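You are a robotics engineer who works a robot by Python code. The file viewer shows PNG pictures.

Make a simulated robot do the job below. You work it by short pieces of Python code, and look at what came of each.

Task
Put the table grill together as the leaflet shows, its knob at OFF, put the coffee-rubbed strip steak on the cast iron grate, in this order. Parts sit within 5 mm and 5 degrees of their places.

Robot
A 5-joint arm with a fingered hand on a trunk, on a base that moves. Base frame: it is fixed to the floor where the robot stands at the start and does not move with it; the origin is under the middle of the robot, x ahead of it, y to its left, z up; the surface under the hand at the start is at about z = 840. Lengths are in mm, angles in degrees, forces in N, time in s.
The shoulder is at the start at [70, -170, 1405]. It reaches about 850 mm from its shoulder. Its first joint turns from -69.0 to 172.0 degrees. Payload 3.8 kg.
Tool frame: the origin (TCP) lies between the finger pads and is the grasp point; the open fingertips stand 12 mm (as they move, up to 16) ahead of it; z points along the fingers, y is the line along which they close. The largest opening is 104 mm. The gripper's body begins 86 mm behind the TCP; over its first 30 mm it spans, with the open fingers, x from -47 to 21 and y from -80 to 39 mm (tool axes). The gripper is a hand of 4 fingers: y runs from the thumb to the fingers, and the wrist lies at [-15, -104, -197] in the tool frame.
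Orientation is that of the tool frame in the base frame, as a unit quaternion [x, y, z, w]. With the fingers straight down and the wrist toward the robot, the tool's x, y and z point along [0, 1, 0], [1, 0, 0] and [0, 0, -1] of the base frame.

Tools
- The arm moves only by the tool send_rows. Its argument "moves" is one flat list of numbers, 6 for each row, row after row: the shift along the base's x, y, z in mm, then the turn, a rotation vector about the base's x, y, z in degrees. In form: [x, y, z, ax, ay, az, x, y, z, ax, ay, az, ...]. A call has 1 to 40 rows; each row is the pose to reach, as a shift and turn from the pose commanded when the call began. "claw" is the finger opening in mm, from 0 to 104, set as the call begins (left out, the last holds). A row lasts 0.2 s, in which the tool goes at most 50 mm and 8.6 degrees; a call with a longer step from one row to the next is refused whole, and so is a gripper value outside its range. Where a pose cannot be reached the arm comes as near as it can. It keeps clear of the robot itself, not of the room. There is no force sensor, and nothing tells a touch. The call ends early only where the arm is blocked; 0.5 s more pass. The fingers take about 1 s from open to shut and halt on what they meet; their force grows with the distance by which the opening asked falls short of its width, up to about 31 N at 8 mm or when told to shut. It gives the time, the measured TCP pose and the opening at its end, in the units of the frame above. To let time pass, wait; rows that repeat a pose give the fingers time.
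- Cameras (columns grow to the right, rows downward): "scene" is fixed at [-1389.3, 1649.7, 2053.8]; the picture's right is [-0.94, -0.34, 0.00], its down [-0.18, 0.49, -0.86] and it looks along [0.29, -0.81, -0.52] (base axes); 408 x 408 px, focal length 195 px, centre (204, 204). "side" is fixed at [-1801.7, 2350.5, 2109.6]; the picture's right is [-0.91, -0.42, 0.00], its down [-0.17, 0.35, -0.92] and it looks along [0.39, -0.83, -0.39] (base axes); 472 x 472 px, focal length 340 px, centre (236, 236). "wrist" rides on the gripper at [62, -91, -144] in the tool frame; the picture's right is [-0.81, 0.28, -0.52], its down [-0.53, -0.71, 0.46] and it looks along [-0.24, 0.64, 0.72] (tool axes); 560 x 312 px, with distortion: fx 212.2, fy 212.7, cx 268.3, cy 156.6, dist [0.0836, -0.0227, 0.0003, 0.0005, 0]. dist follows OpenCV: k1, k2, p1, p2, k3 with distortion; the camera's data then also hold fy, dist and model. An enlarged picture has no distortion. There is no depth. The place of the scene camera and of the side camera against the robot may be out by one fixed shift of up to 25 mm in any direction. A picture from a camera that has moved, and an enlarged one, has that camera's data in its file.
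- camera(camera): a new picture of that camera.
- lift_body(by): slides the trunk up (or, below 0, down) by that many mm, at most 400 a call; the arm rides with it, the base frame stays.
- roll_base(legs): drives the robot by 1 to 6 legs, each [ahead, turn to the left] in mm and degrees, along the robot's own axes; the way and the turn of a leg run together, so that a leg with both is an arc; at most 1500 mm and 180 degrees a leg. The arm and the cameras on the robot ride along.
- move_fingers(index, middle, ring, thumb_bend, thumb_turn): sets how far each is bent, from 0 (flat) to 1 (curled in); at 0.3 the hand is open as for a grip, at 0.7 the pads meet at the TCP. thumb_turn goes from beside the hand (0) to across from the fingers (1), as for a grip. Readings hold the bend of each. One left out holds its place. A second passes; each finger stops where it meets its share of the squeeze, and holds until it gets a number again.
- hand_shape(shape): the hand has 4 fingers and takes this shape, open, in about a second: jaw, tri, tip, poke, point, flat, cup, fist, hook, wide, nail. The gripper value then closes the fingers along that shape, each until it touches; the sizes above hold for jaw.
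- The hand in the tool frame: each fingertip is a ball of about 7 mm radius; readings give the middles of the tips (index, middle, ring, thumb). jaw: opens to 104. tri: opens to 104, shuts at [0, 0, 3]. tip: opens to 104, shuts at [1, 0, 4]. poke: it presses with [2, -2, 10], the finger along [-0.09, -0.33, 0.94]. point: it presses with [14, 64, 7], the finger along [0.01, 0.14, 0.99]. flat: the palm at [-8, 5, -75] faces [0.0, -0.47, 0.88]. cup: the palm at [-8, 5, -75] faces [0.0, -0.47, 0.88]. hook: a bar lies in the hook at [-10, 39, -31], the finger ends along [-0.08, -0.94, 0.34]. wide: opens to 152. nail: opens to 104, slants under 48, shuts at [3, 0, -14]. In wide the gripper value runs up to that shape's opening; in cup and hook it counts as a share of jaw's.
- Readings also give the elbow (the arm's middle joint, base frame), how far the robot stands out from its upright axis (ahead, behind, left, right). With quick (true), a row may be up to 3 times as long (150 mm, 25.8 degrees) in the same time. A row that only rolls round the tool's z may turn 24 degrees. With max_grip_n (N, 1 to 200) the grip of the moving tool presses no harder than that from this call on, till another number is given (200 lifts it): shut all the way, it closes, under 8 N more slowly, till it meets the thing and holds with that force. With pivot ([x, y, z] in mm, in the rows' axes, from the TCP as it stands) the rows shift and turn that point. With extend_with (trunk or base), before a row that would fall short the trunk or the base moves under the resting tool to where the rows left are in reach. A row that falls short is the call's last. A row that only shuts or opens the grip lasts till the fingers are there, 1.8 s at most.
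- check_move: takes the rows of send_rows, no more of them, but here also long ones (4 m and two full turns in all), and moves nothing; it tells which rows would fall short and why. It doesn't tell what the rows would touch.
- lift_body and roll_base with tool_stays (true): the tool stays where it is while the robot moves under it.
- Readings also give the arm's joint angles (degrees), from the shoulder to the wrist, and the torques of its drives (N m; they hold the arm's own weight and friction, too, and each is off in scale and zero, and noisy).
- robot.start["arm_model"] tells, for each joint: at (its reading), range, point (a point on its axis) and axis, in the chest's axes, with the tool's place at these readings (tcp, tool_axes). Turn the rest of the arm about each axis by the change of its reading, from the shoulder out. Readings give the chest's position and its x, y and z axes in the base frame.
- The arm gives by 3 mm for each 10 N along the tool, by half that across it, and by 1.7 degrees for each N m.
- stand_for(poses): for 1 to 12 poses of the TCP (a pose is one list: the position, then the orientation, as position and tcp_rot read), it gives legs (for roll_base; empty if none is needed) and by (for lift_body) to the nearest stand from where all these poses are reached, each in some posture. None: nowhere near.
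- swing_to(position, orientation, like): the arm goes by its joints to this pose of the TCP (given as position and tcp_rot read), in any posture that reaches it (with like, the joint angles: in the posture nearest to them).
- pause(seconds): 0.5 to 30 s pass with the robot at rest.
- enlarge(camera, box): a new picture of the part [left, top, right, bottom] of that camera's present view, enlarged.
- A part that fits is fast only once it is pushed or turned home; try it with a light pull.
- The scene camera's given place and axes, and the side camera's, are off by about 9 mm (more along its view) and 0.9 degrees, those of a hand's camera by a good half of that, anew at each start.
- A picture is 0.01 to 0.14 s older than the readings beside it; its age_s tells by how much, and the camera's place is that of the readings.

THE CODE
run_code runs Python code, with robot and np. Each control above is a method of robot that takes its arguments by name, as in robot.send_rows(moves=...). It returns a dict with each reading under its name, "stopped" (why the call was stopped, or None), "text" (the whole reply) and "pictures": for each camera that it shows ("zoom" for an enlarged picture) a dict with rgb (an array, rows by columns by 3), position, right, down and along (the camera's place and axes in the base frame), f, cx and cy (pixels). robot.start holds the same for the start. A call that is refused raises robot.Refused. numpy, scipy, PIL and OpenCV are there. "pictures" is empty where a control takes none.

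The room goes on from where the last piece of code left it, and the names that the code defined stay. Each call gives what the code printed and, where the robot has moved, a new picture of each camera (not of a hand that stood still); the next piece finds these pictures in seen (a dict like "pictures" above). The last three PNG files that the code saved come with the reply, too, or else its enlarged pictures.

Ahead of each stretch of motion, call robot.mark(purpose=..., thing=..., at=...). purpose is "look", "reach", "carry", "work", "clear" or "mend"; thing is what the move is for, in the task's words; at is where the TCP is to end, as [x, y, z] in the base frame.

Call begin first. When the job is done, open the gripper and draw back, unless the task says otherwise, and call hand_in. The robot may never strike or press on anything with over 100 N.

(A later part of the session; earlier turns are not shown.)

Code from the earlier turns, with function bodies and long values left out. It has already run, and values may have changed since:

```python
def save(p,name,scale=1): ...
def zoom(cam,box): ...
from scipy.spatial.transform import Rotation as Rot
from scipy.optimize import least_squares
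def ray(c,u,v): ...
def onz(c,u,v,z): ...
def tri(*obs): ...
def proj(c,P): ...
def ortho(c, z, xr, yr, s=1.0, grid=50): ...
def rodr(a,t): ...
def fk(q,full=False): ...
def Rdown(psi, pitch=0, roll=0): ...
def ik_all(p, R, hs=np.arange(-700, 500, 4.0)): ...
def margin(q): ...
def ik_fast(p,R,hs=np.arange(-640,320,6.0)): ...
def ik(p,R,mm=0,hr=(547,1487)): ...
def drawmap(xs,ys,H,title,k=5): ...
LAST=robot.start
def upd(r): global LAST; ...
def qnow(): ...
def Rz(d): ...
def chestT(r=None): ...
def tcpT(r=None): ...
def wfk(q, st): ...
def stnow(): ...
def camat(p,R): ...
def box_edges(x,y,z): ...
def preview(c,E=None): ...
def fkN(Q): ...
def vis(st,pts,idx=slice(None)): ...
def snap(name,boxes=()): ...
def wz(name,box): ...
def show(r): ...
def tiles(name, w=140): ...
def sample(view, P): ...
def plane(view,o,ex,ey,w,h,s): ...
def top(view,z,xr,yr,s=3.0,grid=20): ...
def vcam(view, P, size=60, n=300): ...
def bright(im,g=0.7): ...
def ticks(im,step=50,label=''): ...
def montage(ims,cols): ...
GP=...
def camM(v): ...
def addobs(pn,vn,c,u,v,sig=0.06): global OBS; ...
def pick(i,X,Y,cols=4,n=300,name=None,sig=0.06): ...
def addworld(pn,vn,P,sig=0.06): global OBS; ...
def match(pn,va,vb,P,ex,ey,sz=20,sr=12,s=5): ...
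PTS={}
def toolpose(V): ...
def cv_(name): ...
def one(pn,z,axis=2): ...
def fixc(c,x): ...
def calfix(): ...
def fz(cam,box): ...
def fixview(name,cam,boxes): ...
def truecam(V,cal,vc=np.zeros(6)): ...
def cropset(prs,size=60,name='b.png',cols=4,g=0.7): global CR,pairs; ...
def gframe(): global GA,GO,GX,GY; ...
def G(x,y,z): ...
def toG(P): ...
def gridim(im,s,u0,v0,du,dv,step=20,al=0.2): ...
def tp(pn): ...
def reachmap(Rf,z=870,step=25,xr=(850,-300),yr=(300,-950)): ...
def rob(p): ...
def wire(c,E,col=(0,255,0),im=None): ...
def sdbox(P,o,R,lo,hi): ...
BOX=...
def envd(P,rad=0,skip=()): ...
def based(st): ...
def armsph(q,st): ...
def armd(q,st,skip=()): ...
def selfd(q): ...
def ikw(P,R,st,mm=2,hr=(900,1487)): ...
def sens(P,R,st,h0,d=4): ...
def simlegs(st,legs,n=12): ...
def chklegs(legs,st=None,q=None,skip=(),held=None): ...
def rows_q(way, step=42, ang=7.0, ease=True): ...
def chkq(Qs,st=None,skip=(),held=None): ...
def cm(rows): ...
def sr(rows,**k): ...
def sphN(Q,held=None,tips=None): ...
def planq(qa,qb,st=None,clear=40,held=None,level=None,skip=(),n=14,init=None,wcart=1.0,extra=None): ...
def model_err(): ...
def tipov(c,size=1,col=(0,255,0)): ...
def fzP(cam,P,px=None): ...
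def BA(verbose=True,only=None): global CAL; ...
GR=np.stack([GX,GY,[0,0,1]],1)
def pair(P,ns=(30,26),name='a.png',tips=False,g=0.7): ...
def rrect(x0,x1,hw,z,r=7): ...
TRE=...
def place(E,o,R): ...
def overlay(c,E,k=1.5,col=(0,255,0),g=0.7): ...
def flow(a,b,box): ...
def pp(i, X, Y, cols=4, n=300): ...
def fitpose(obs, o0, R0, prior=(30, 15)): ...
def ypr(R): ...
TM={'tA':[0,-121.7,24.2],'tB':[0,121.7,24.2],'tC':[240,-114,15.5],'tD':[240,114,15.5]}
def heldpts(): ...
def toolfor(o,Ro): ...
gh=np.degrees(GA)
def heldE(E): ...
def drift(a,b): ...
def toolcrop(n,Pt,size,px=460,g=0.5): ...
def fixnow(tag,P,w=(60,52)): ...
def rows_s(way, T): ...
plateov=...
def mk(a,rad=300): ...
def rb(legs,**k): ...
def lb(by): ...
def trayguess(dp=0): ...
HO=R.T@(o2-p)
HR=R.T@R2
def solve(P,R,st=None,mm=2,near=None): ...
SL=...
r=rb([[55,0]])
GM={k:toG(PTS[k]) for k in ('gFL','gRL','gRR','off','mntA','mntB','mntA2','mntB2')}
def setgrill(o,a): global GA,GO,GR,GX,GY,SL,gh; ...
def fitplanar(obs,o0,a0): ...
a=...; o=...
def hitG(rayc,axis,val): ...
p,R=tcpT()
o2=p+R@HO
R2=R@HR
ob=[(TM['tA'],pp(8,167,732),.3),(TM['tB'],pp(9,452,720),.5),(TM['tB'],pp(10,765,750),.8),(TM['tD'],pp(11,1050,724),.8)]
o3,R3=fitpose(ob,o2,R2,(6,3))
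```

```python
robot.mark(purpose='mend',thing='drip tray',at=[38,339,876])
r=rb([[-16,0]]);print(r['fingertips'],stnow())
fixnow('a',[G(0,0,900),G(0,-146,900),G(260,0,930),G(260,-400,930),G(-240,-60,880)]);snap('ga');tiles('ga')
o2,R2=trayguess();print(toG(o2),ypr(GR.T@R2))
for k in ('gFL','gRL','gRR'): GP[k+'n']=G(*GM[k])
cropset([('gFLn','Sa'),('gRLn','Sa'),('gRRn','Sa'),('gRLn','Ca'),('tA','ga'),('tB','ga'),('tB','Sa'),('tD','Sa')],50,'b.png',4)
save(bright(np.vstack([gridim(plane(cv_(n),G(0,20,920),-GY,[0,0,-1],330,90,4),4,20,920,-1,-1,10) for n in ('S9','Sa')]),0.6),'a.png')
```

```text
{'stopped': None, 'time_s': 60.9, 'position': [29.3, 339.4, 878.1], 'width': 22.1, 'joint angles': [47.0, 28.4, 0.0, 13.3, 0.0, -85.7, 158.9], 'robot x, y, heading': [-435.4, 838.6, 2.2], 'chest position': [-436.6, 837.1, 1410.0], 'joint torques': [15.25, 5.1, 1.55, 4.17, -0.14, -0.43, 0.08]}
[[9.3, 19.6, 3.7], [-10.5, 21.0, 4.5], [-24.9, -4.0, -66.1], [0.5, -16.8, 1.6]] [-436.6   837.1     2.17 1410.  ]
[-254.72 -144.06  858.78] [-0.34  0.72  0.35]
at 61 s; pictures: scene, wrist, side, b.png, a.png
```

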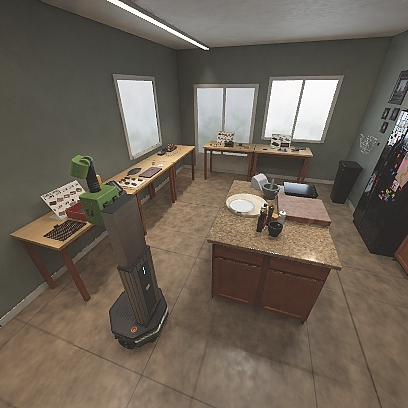

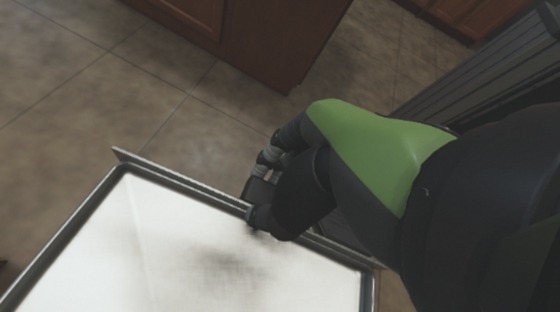

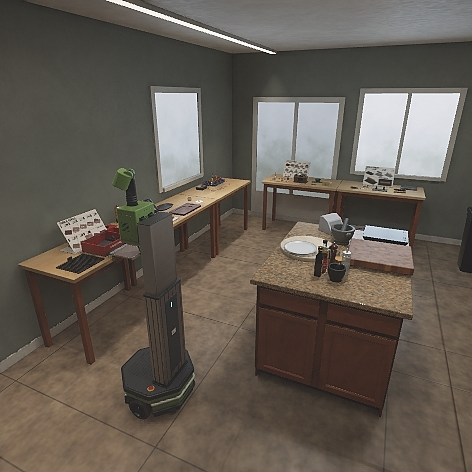

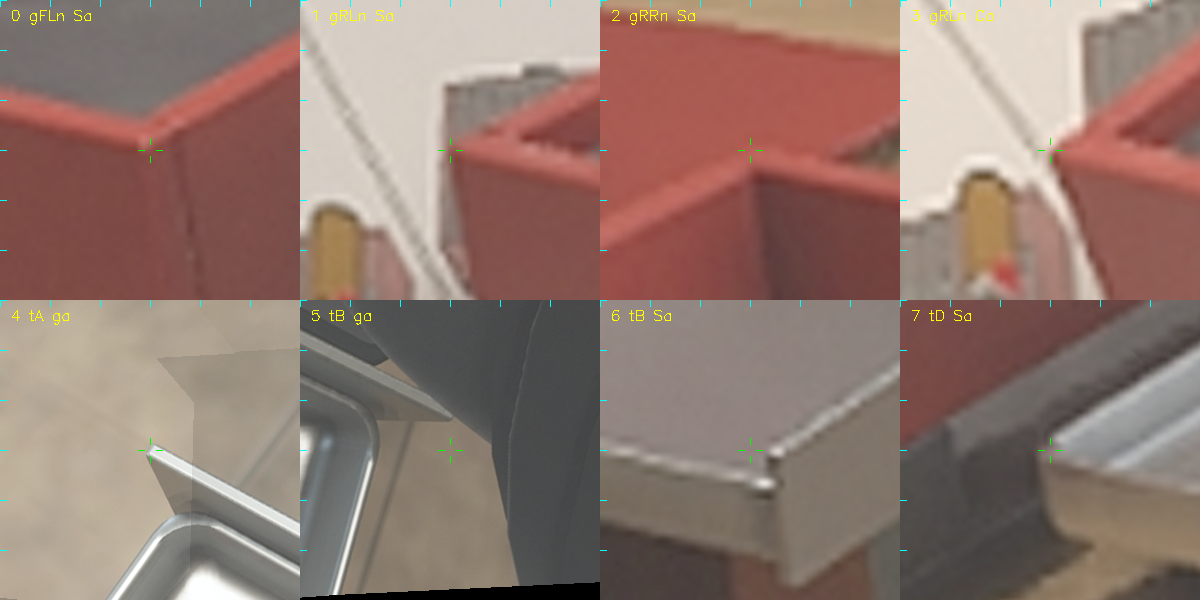

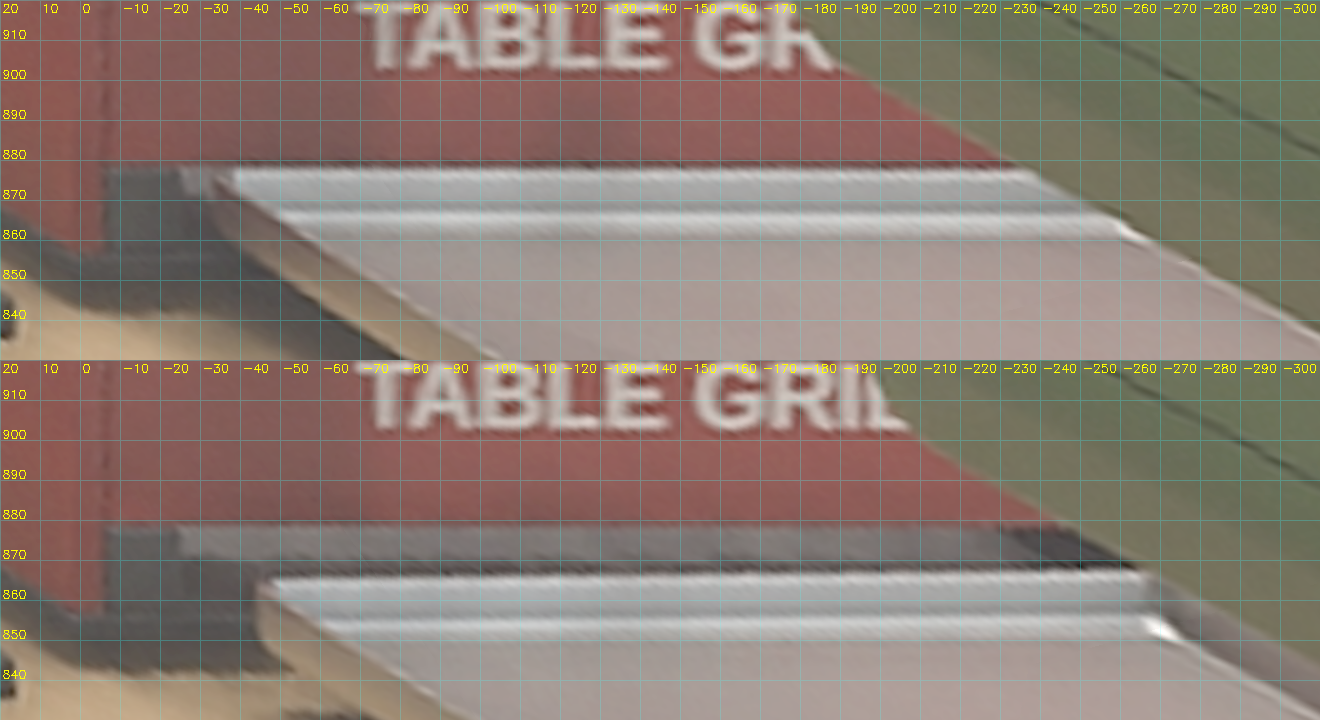

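```python
def fitpose2(obs,lines,o0,R0,prior=(30,15)):
    # lines: (model point, model direction, ray, sigma): the ray meets that model line
    def f(x):
        R=Rot.from_rotvec(np.radians(x[3:])).as_matrix()@R0;r=[]
        for m,(c,d),s in obs:
            v=o0+x[:3]+R@np.array(m,float)-c;r.append((v-d*(v@d))/s)
        for m,e,(c,d),s in lines:
            n=np.cross(R@np.array(e,float),d);r.append([n@(o0+x[:3]+R@np.array(m,float)-c)/np.linalg.norm(n)/s])
        return np.concatenate(r+[x[:3]/prior[0],x[3:]/prior[1]])
    s=least_squares(f,np.zeros(6));x=s.x
    print('res',np.linalg.norm(s.fun[:3*len(obs)].reshape(-1,3),axis=1).round(1),s.fun[3*len(obs):-6].round(1),'sd',np.sqrt(np.diag(np.linalg.inv(s.jac.T@s.jac))).round(2))
    return o0+x[:3],Rot.from_rotvec(np.radians(x[3:])).as_matrix()@R0
def rayto(vn,P):
    c=cv_(vn)['position'];d=np.array(P)-c;return c,d/np.linalg.norm(d)
TM['tA']=[0,-121.3,24.2];TM['tB']=[0,121.3,24.2]
ob=[(TM['tA'],pp(4,150,449),.3),(TM['tB'],pp(5,452,417),.5),(TM['tB'],pp(6,772,453),.8),(TM['tD'],pp(7,1046,447),.8)]
ln=[([241.5,0,16],[0,1,0],rayto('Sa',G(0,-60,866.2)),.4),([241.5,0,16],[0,1,0],rayto('Sa',G(0,-255,867.8)),.4)]
o3,R3=fitpose2(ob,ln,o2,R2,(6,3));print(toG(o3),ypr(GR.T@R3),[toG(o3+R3@m).round(1) for m in ([242,115,16],[242,-115,16])])
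p,R=tcpT();HO=R.T@(o3-p);HR=R.T@R3
print('tips in tray now',((np.array(LAST['fingertips'])-HO)@HR).round(1))
```

```text
res [0.2 1.1 1.3 0.7] [ 0.3 -0. ] sd [0.26 0.31 0.46 0.15 0.14 0.12]
[-256.8  -144.35  858.91] [ 0.91 -0.36  0.06] [array([-16.8, -25.5, 876.5]), array([ -13.1, -255.5,  876.3])]
tips in tray now [[-31.4 -13.5  14. ]
 [-31.8   5.8   9.5]
 [-18.   32.5  79.6]
 [  4.5  -5.   20.6]]
at 61 s; pictures: none, as the robot has not moved
```

```python
def fine(P,R,T=0.8,zfirst=True,tol=0.6,**k):
    # small 6-DOF move: arm for place and turn, trunk for height
    q,h=solve(P,R)
    if q is None: print('no IK');return None
    dh=h-stnow()[3];print('q',q.round(1),'dh',round(dh,1))
    if zfirst and dh>tol: lb(dh)
    rows,Qs=rows_s([qnow(),q],T);r=sr(rows,**k)
    dz=P[2]-r['position'][2]
    if abs(dz)>tol: r=lb(dz)
    p,Rm=tcpT();print('err',(p-P).round(1),np.degrees(Rot.from_matrix(Rm@R.T).as_rotvec()).round(2));return r
Pp,Rp=toolfor(G(-249,-146,858.2),GR);print(solve(Pp,Rp),stnow())
r=fine(Pp,Rp,1.0)
fixnow('b',[G(0,0,900),G(0,-146,900),G(-240,-60,880)]);snap('gb');tiles('gb')
o2,R2=trayguess();print(toG(o2),ypr(GR.T@R2))
cropset([('tA','gb'),('tB','gb'),('tB','Sb'),('tD','Sb')],50,'b.png',4)
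save(bright(np.vstack([gridim(plane(cv_(n),G(0,20,920),-GY,[0,0,-1],330,90,4),4,20,920,-1,-1,10) for n in ('S9','Sb')]),0.6),'a.png')
```

```text
(array([ 47.48,  28.73,  16.53, -89.91, 159.27]), np.float64(1390.4214023703173)) [-436.6   837.1     2.17 1410.  ]
q [ 47.5  28.7  16.5 -89.9 159.3] dh -19.6
{'stopped': None, 'time_s': 62.4, 'position': [36.2, 338.7, 895.8], 'width': 22.1, 'joint angles': [48.0, 28.8, 0.0, 15.1, 0.0, -89.2, 159.1], 'robot x, y, heading': [-435.4, 838.6, 2.2], 'chest position': [-437.0, 837.1, 1410.5], 'joint torques': [15.49, 4.92, 1.48, 4.98, -0.14, -0.55, 0.04]}
{'stopped': None, 'time_s': 63.5, 'position': [35.0, 339.2, 879.1], 'width': 22.4, 'joint angles': [48.1, 28.7, 0.0, 14.4, 0.0, -88.4, 159.2], 'robot x, y, heading': [-435.4, 838.6, 2.2], 'chest position': [-437.5, 837.7, 1395.7], 'joint torques': [15.75, 5.05, 1.48, 4.62, -0.15, -0.46, 0.03]}
err [-2.2  0.9  1.6] [ 0.32 -0.1   0.01]
[-251.12 -144.88  859.88] [ 0.01 -0.12  0.32]
at 64 s; pictures: scene, wrist, side, b.png, a.png
```

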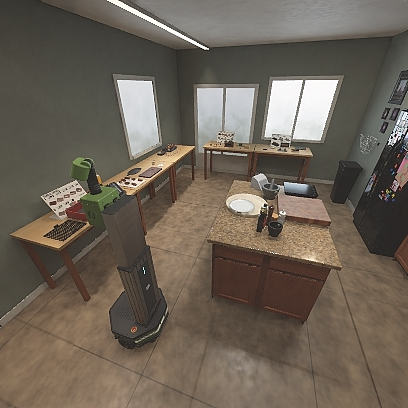

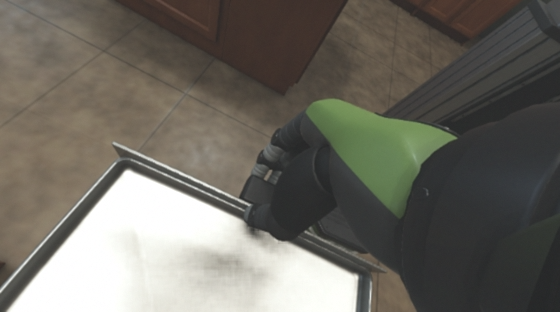

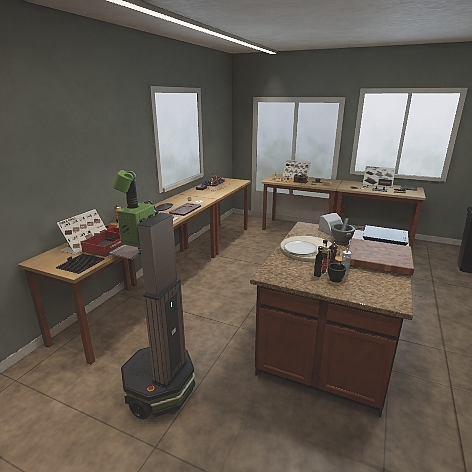

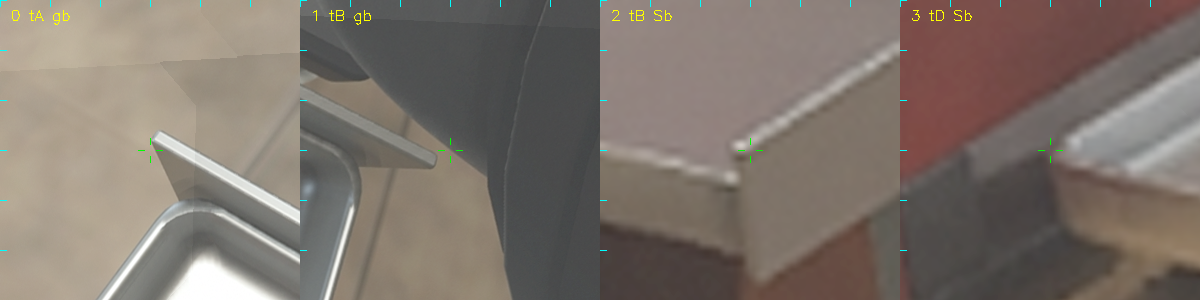

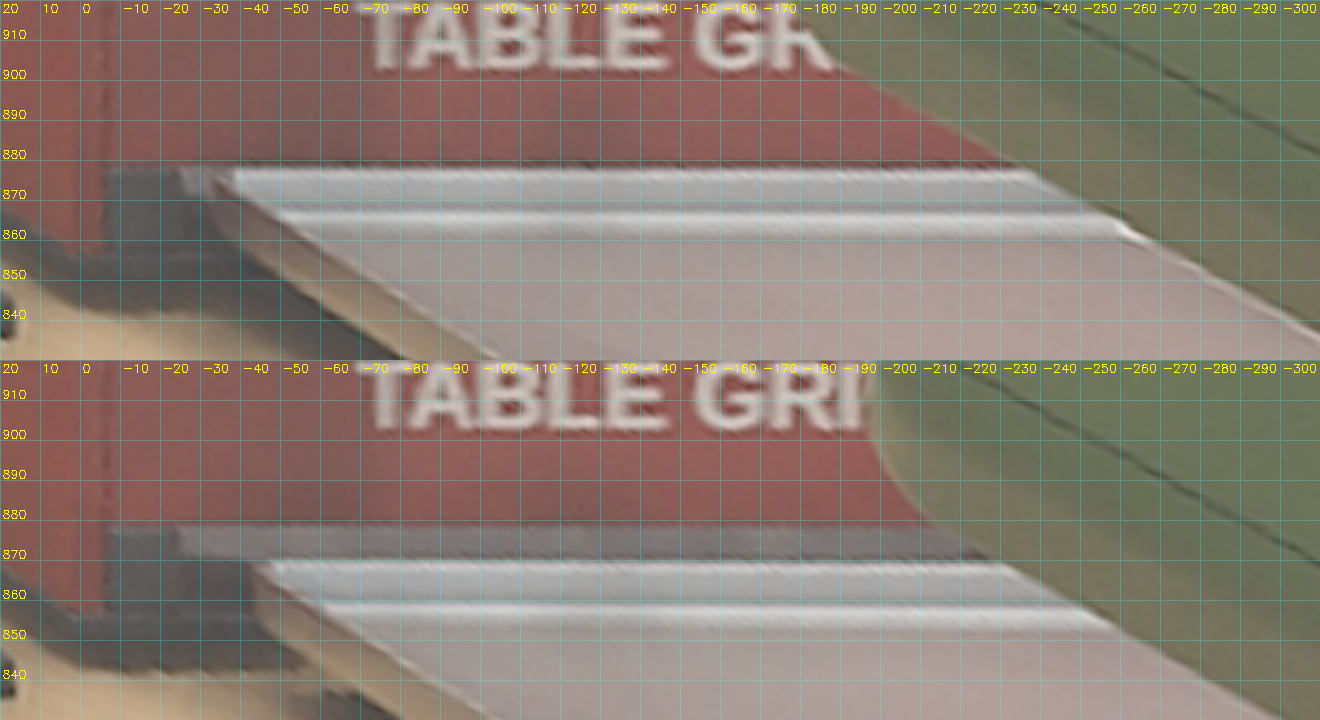

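```python
ob=[(TM['tA'],pp(0,157,136),.3),(TM['tB'],pp(1,436,160),.5),(TM['tB'],pp(2,738,146),.8),(TM['tD'],pp(3,1058,147),.8)]
ln=[([241.5,0,16],[0,1,0],rayto('Sb',G(0,-60,869.7)),.4),([241.5,0,16],[0,1,0],rayto('Sb',G(0,-220,869.2)),.4)]
o3,R3=fitpose2(ob,ln,o2,R2,(6,3));print(toG(o3),ypr(GR.T@R3),[toG(o3+R3@m).round(1) for m in ([242,115,16],[242,-115,16])])
p,R=tcpT();HO=R.T@(o3-p);HR=R.T@R3
```

```text
res [0.6 1.4 2.1 0.9] [-0.7  0.5] sd [0.26 0.31 0.46 0.17 0.14 0.12]
[-251.25 -145.33  859.63] [-1.07  0.06 -0.28] [array([ -7.1, -34.8, 874.8]), array([ -11.4, -264.8,  875.9])]
at 64 s; pictures: none, as the robot has not moved
```

```python
def slide_for_h(P,R,dirn,lo=-15,hi=15):
    # shift along dirn so that the present trunk height fits
    h0=stnow()[3]+(fk(qnow())[0][2]+stnow()[3]-tcpT()[0][2])*0.5
    best=None
    for t in np.arange(lo,hi,0.25):
        q,h=solve(P+t*dirn,R)
        if q is not None and (best is None or abs(h-h0)<best[0]): best=(abs(h-h0),t,q)
    return best
Pp,Rp=toolfor(G(-251,-145.3,858.3),GR@Rz(-0.15))
e,t,q=slide_for_h(Pp,Rp,GX);print(e,t,q,qnow())
if t<4:
    rows,Qs=rows_s([qnow(),q],0.8);r=sr(rows)
fixnow('c',[G(0,0,900),G(0,-146,900),G(-240,-60,880)]);snap('gc');tiles('gc')
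o2,R2=trayguess();print(toG(o2),ypr(GR.T@R2))
cropset([('tA','gc'),('tB','gc'),('tB','Sc'),('tD','Sc')],50,'b.png',4)
save(bright(np.vstack([gridim(plane(cv_(n),G(0,20,920),-GY,[0,0,-1],330,90,4),4,20,920,-1,-1,10) for n in ('Sc',)]),0.6),'a.png')
```

```text
0.07444184233349915 -0.25 [ 48.    28.74  14.57 -88.15 158.12] [ 48.1  28.7  14.4 -88.4 159.2]
{'stopped': None, 'time_s': 64.9, 'position': [34.9, 339.7, 878.0], 'width': 22.4, 'joint angles': [47.1, 28.5, 0.0, 15.4, 0.0, -88.0, 158.4], 'robot x, y, heading': [-435.4, 838.6, 2.2], 'chest position': [-436.3, 837.5, 1400.6], 'joint torques': [15.91, 5.91, 1.54, 4.47, -0.13, -0.42, 0.04]}
[-251.38 -144.56  858.55] [ 0.08 -0.   -0.22]
at 65 s; pictures: scene, wrist, side, b.png, a.png
```

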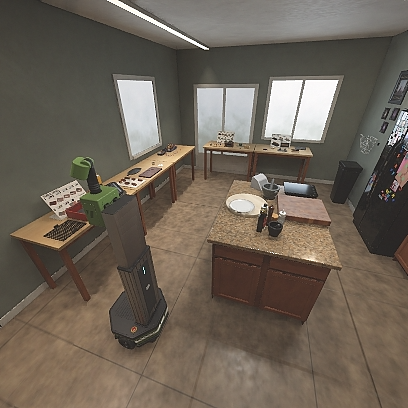

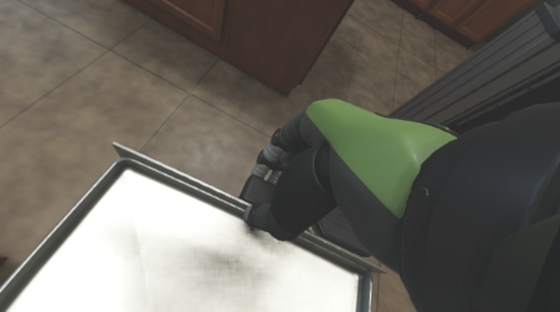

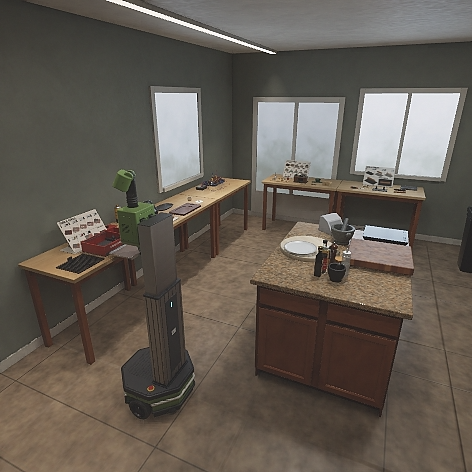

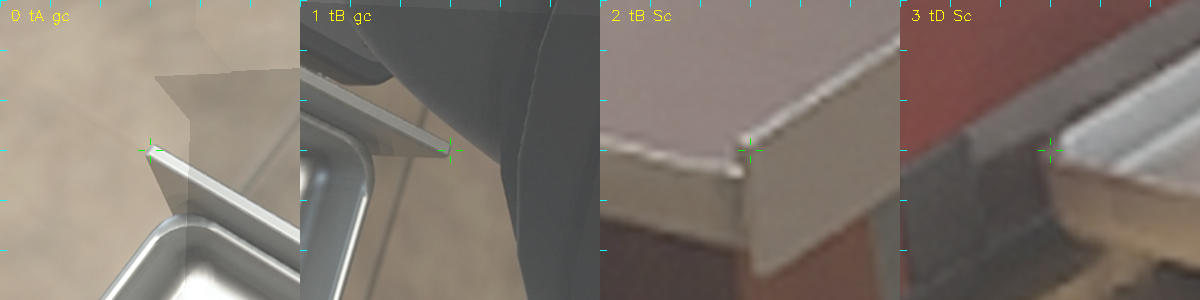

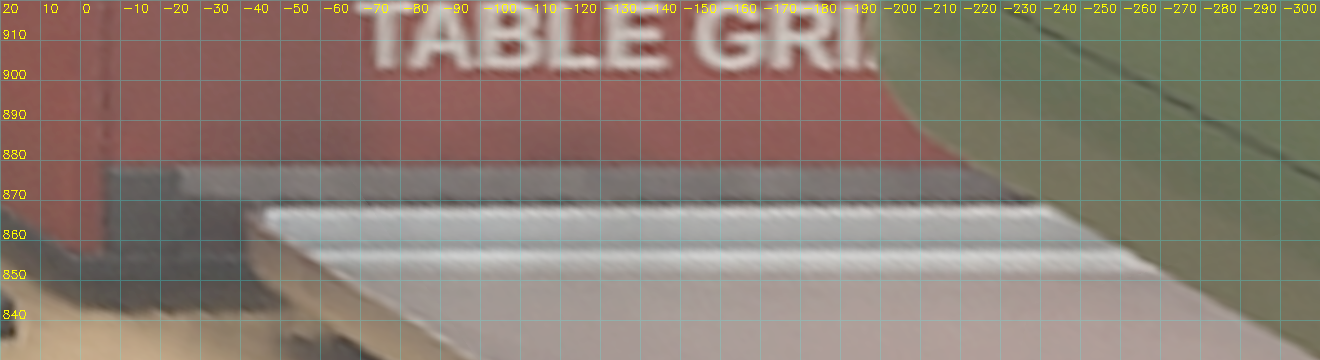

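```python
robot.mark(purpose='work',thing='drip tray',at=[215,346,877])
r=rb([[17,0]]);print(r['fingertips'],stnow())
fixnow('d',[G(0,0,900),G(0,-146,900),G(-240,-60,880)])
save(bright(np.vstack([gridim(plane(cv_(n),G(0,20,920),-GY,[0,0,-1],330,90,4),4,20,920,-1,-1,10) for n in ('Sc','Sd')]),0.6),'a.png')
```

```text
{'stopped': None, 'time_s': 66.2, 'position': [52.3, 340.6, 876.9], 'width': 22.4, 'joint angles': [47.1, 28.5, 0.0, 15.4, 0.0, -88.0, 158.4], 'robot x, y, heading': [-419.5, 836.5, 2.1], 'chest position': [-418.2, 838.5, 1400.4], 'joint torques': [15.53, 5.27, 1.52, 4.75, -0.14, -0.51, 0.05]}
[[8.5, 20.4, 4.0], [-9.9, 21.0, 4.5], [-24.9, -4.0, -66.1], [1.2, -17.3, 2.1]] [-418.2   838.5     2.19 1400.4 ]
at 66 s; pictures: scene, wrist, side, a.png
```

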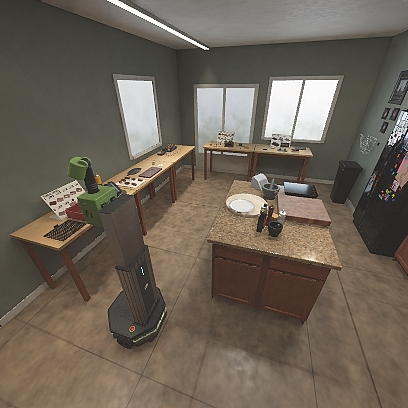

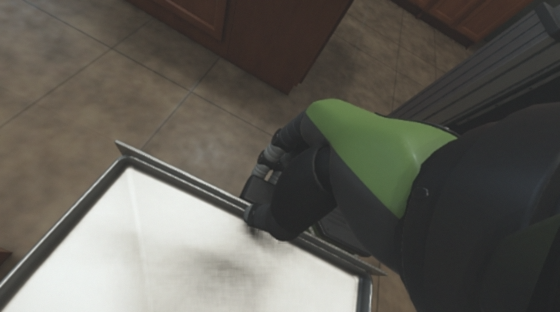

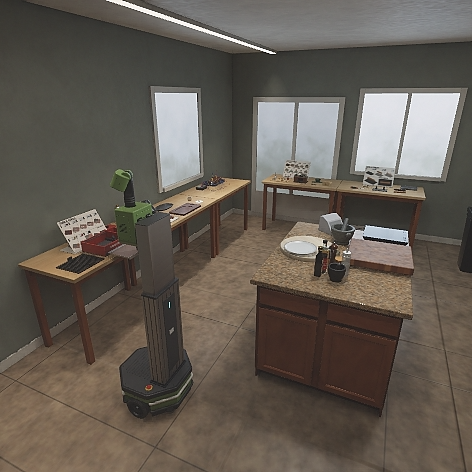

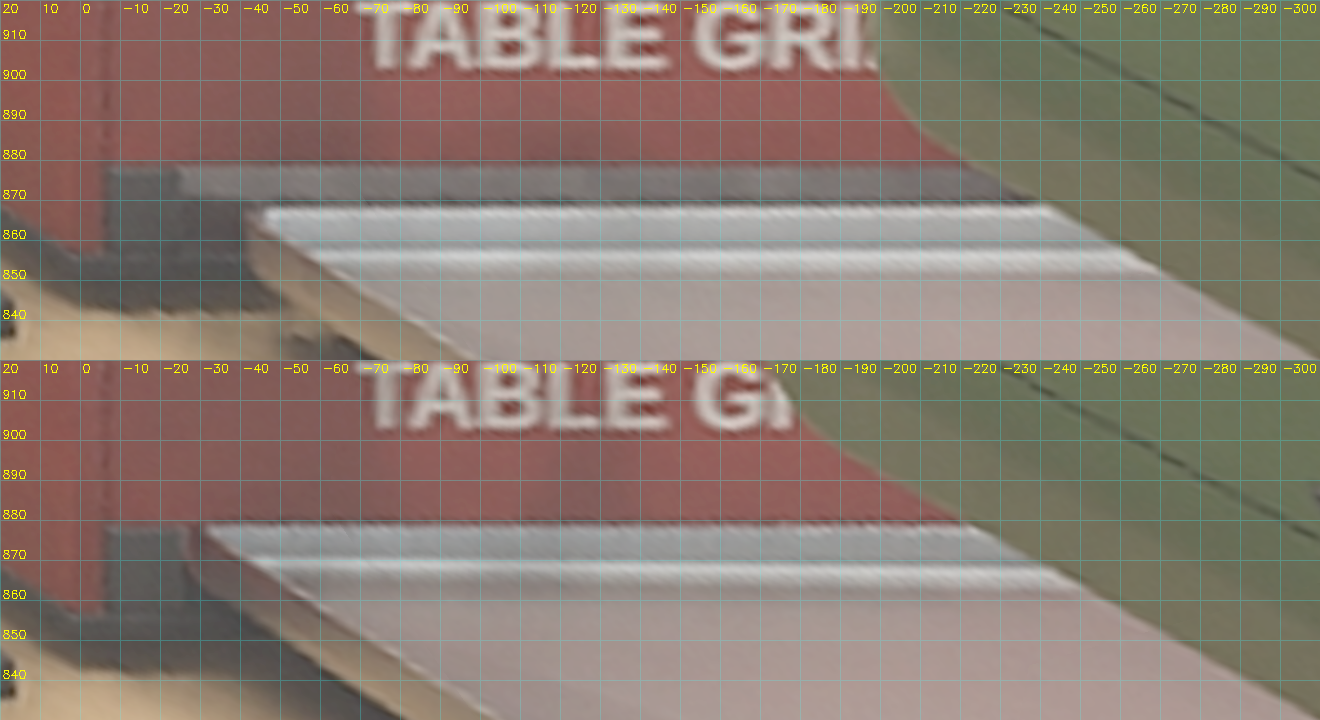

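```python
r=rb([[50,gh-stnow()[2]]]) if abs(gh-stnow()[2])>0.3 else rb([[50,0]])
print(r['fingertips'],toG(trayguess()[0]))
if r['joint torques'][0]<17.8 and r['joint torques'][5]<0.4:
    r=rb([[-56-toG(trayguess()[0])[0],0]]);print(r['fingertips'],toG(trayguess()[0]),stnow())
fixnow('e',[G(0,0,900),G(0,-146,900),G(260,0,930),G(260,-400,930)]);snap('ge');tiles('ge')
GE=[(G(*a),G(*b)) for a,b in box_edges((0,259),(-399,0),(852,940))]
save(np.hstack([overlay(vcam(cv_(n),G(60,-146,885),460,700),GE,1) for n in ('Se','Ce')]),'a.png')
plateov(['gc','ge'])
```

```text
{'stopped': None, 'time_s': 67.6, 'position': [102.8, 343.3, 877.3], 'width': 22.4, 'joint angles': [47.0, 28.4, 0.0, 14.9, 0.0, -87.5, 158.5], 'robot x, y, heading': [-369.0, 841.6, 2.0], 'chest position': [-366.6, 840.6, 1403.6], 'joint torques': [15.37, 5.57, 1.52, 4.77, -0.13, -0.59, 0.1]}
[[8.5, 20.4, 4.0], [-9.9, 21.0, 4.5], [-24.9, -4.0, -66.1], [1.2, -17.3, 2.1]] [-183.45 -143.59  857.81]
{'stopped': None, 'time_s': 69.7, 'position': [224.9, 349.4, 878.9], 'width': 22.4, 'joint angles': [46.9, 28.3, 0.0, 14.2, 0.0, -86.7, 158.7], 'robot x, y, heading': [-246.9, 847.8, 2.3], 'chest position': [-244.6, 844.7, 1409.2], 'joint torques': [16.88, 5.28, 1.58, 4.59, -0.13, -0.56, -0.06]}
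[[8.5, 20.4, 4.0], [-10.4, 21.6, 5.7], [-24.9, -4.0, -66.1], [1.2, -17.3, 2.1]] [ -61.18 -142.24  859.42] [-244.6   844.7     2.34 1409.2 ]
at 70 s; pictures: scene, wrist, side, a.png, b.png
```

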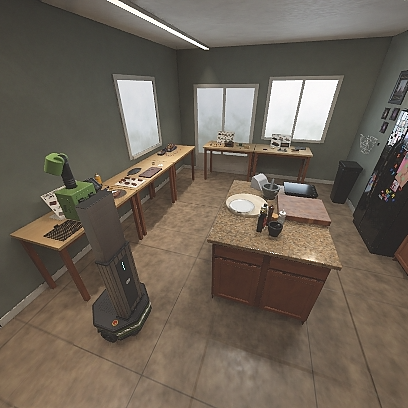

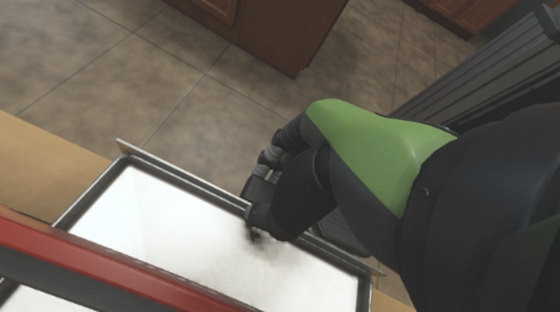

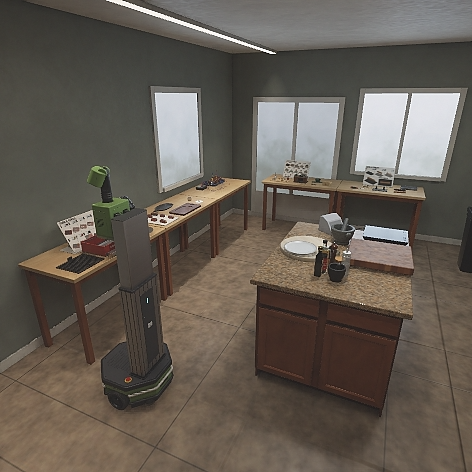

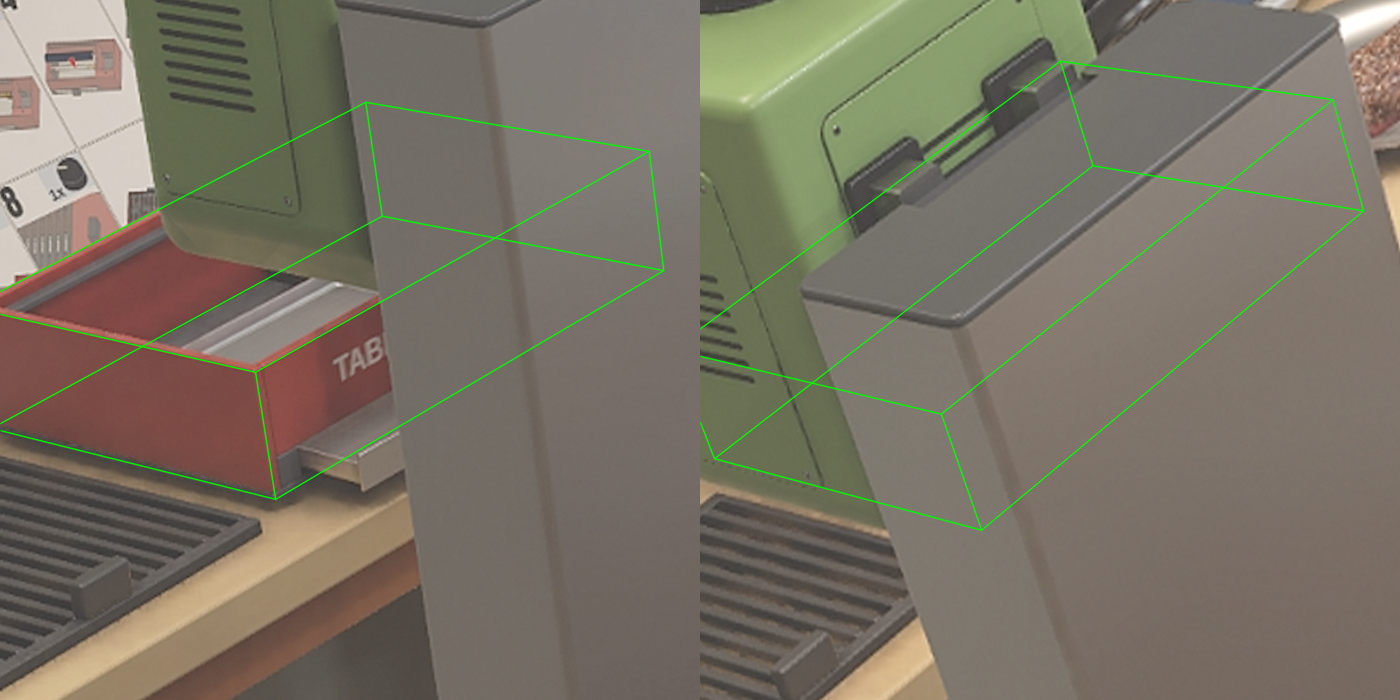

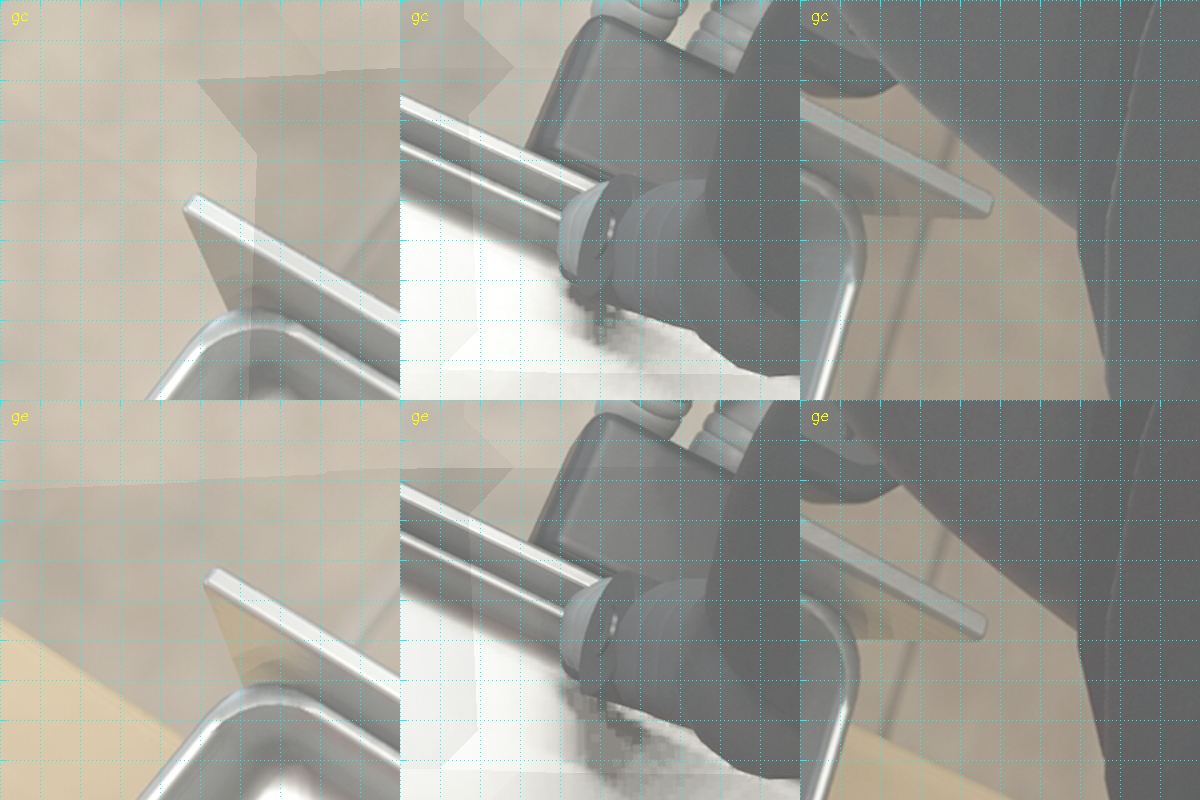

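```python
def gtop(view,z,xr,yr,s=3.0,step=20,g=0.6):
    return gridim(bright(plane(view,G(xr[1],yr[1],z),-GY,-GX,yr[1]-yr[0],xr[1]-xr[0],s),g),s,yr[1],xr[1],-1,-1,step)
save(gtop(cv_('ge'),875.5,(-100,100),(-300,0),4.4,10),'a.png')
o2,R2=trayguess()
cropset([('tA','ge'),('tB','ge'),('tB','Se'),('gFLn','Se')],50,'b.png',4)
```

```text
at 70 s; pictures: a.png, b.png
```

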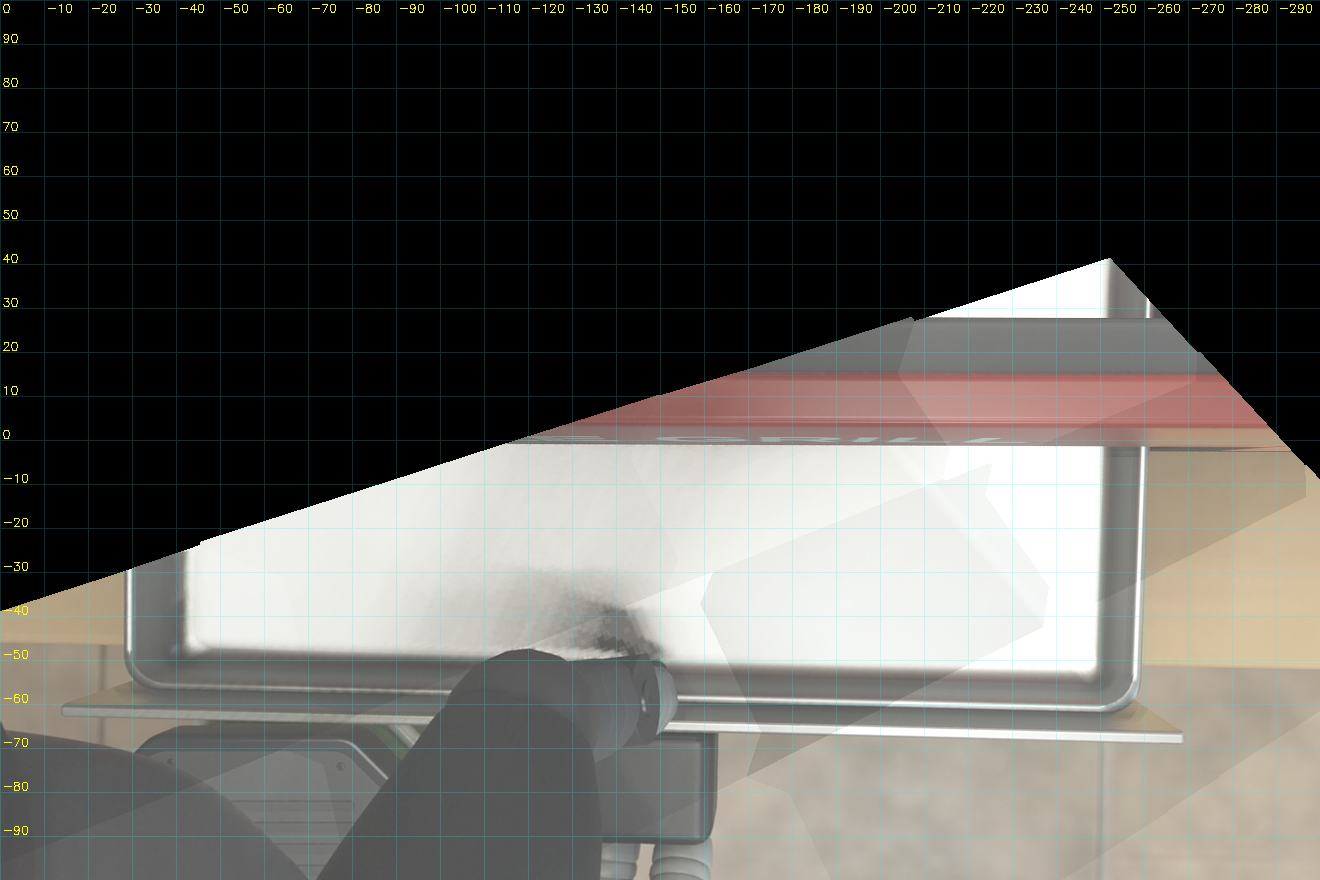

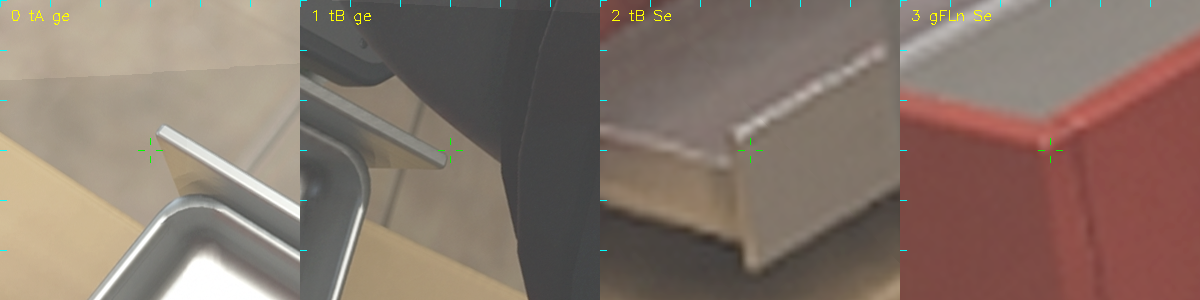

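```python
r=upd(robot.move_fingers(thumb_bend=0.42,thumb_turn=0.15));show(r);print(r['fingertips'],r['bend'])
p,R=tcpT();print('tips in grill frame',[toG(p+R@np.array(t)).round(1) for t in r['fingertips']])
snap('gf');tiles('gf')
save(gtop(cv_('gf'),872.5,(-100,100),(-300,0),4.4,10),'a.png')
```

```text
{'stopped': None, 'time_s': 71.0, 'position': [224.9, 350.7, 880.2], 'width': 58.2, 'joint angles': [47.2, 28.2, 0.0, 13.2, 0.0, -85.7, 158.7], 'robot x, y, heading': [-246.9, 847.8, 2.3], 'chest position': [-245.5, 845.5, 1412.7], 'joint torques': [15.11, 4.71, 1.57, 3.78, -0.14, -0.47, -0.02]}
[[8.5, 20.4, 4.0], [-8.6, 21.1, 4.9], [-24.9, -4.0, -66.1], [47.7, -40.5, -5.4]] [0.59, 0.59, 1.0, 0.47, 0.7]
tips in grill frame [array([ -92.8, -154. ,  874.2]), array([ -92.9, -137.4,  870.3]), array([ -80.2, -109. ,  940.8]), array([ -35.4, -190.7,  900.6])]
at 71 s; pictures: scene, wrist, side, a.png
```

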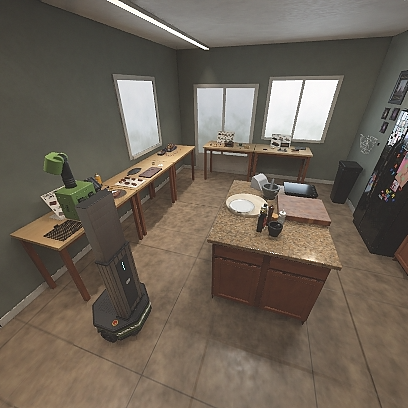

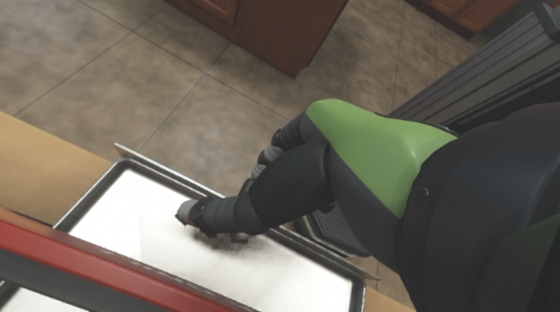

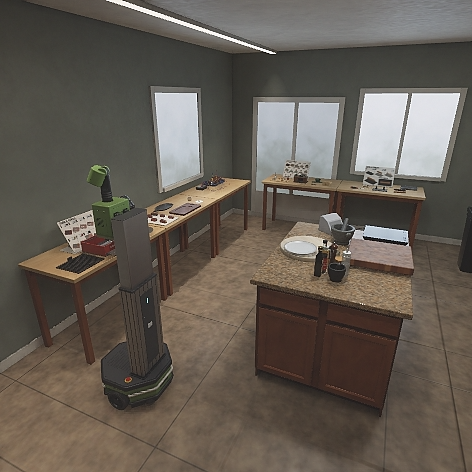

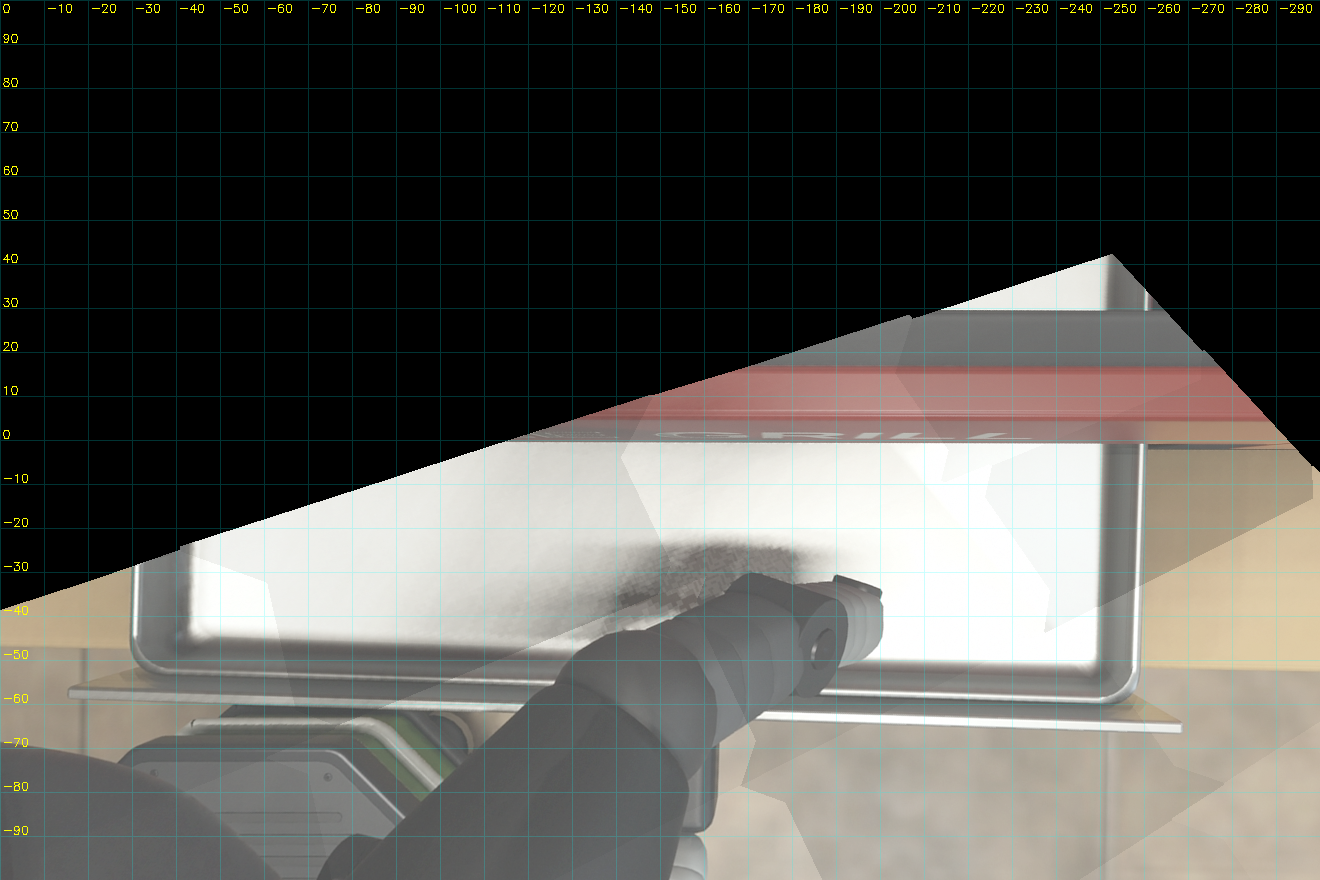

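```python
r=robot.camera(camera='wrist');print(r['text']);upd(r)
```

```text
taken
at 71 s; pictures: none, as the robot has not moved
```

```python
r=upd(robot.move_fingers(thumb_bend=0.5,thumb_turn=0.0));show(r);print(r['fingertips'],r['bend'])
def tipsG():
    p,R=tcpT();print('tips in grill frame',[toG(p+R@np.array(t)).round(1).tolist() for t in LAST['fingertips']])
tipsG()
snap('gf');tiles('gf')
save(gtop(cv_('gf'),872.5,(-100,100),(-300,0),4.4,10),'a.png')
```

```text
{'stopped': None, 'time_s': 72.3, 'position': [224.8, 350.8, 880.2], 'width': 81.7, 'joint angles': [47.2, 28.2, 0.0, 13.2, 0.0, -85.7, 158.7], 'robot x, y, heading': [-246.9, 847.8, 2.3], 'chest position': [-245.5, 845.6, 1412.7], 'joint torques': [14.72, 4.87, 1.7, 3.87, -0.16, -0.48, -0.03]}
[[8.5, 20.4, 4.0], [-8.6, 21.1, 4.9], [-24.9, -4.0, -66.1], [85.0, -23.1, -34.7]] [0.59, 0.59, 1.0, 0.52, 0.34]
tips in grill frame [[-92.9, -153.9, 874.2], [-93.0, -137.3, 870.3], [-80.3, -108.9, 940.8], [-58.7, -222.4, 932.3]]
at 72 s; pictures: scene, wrist, side, a.png
```

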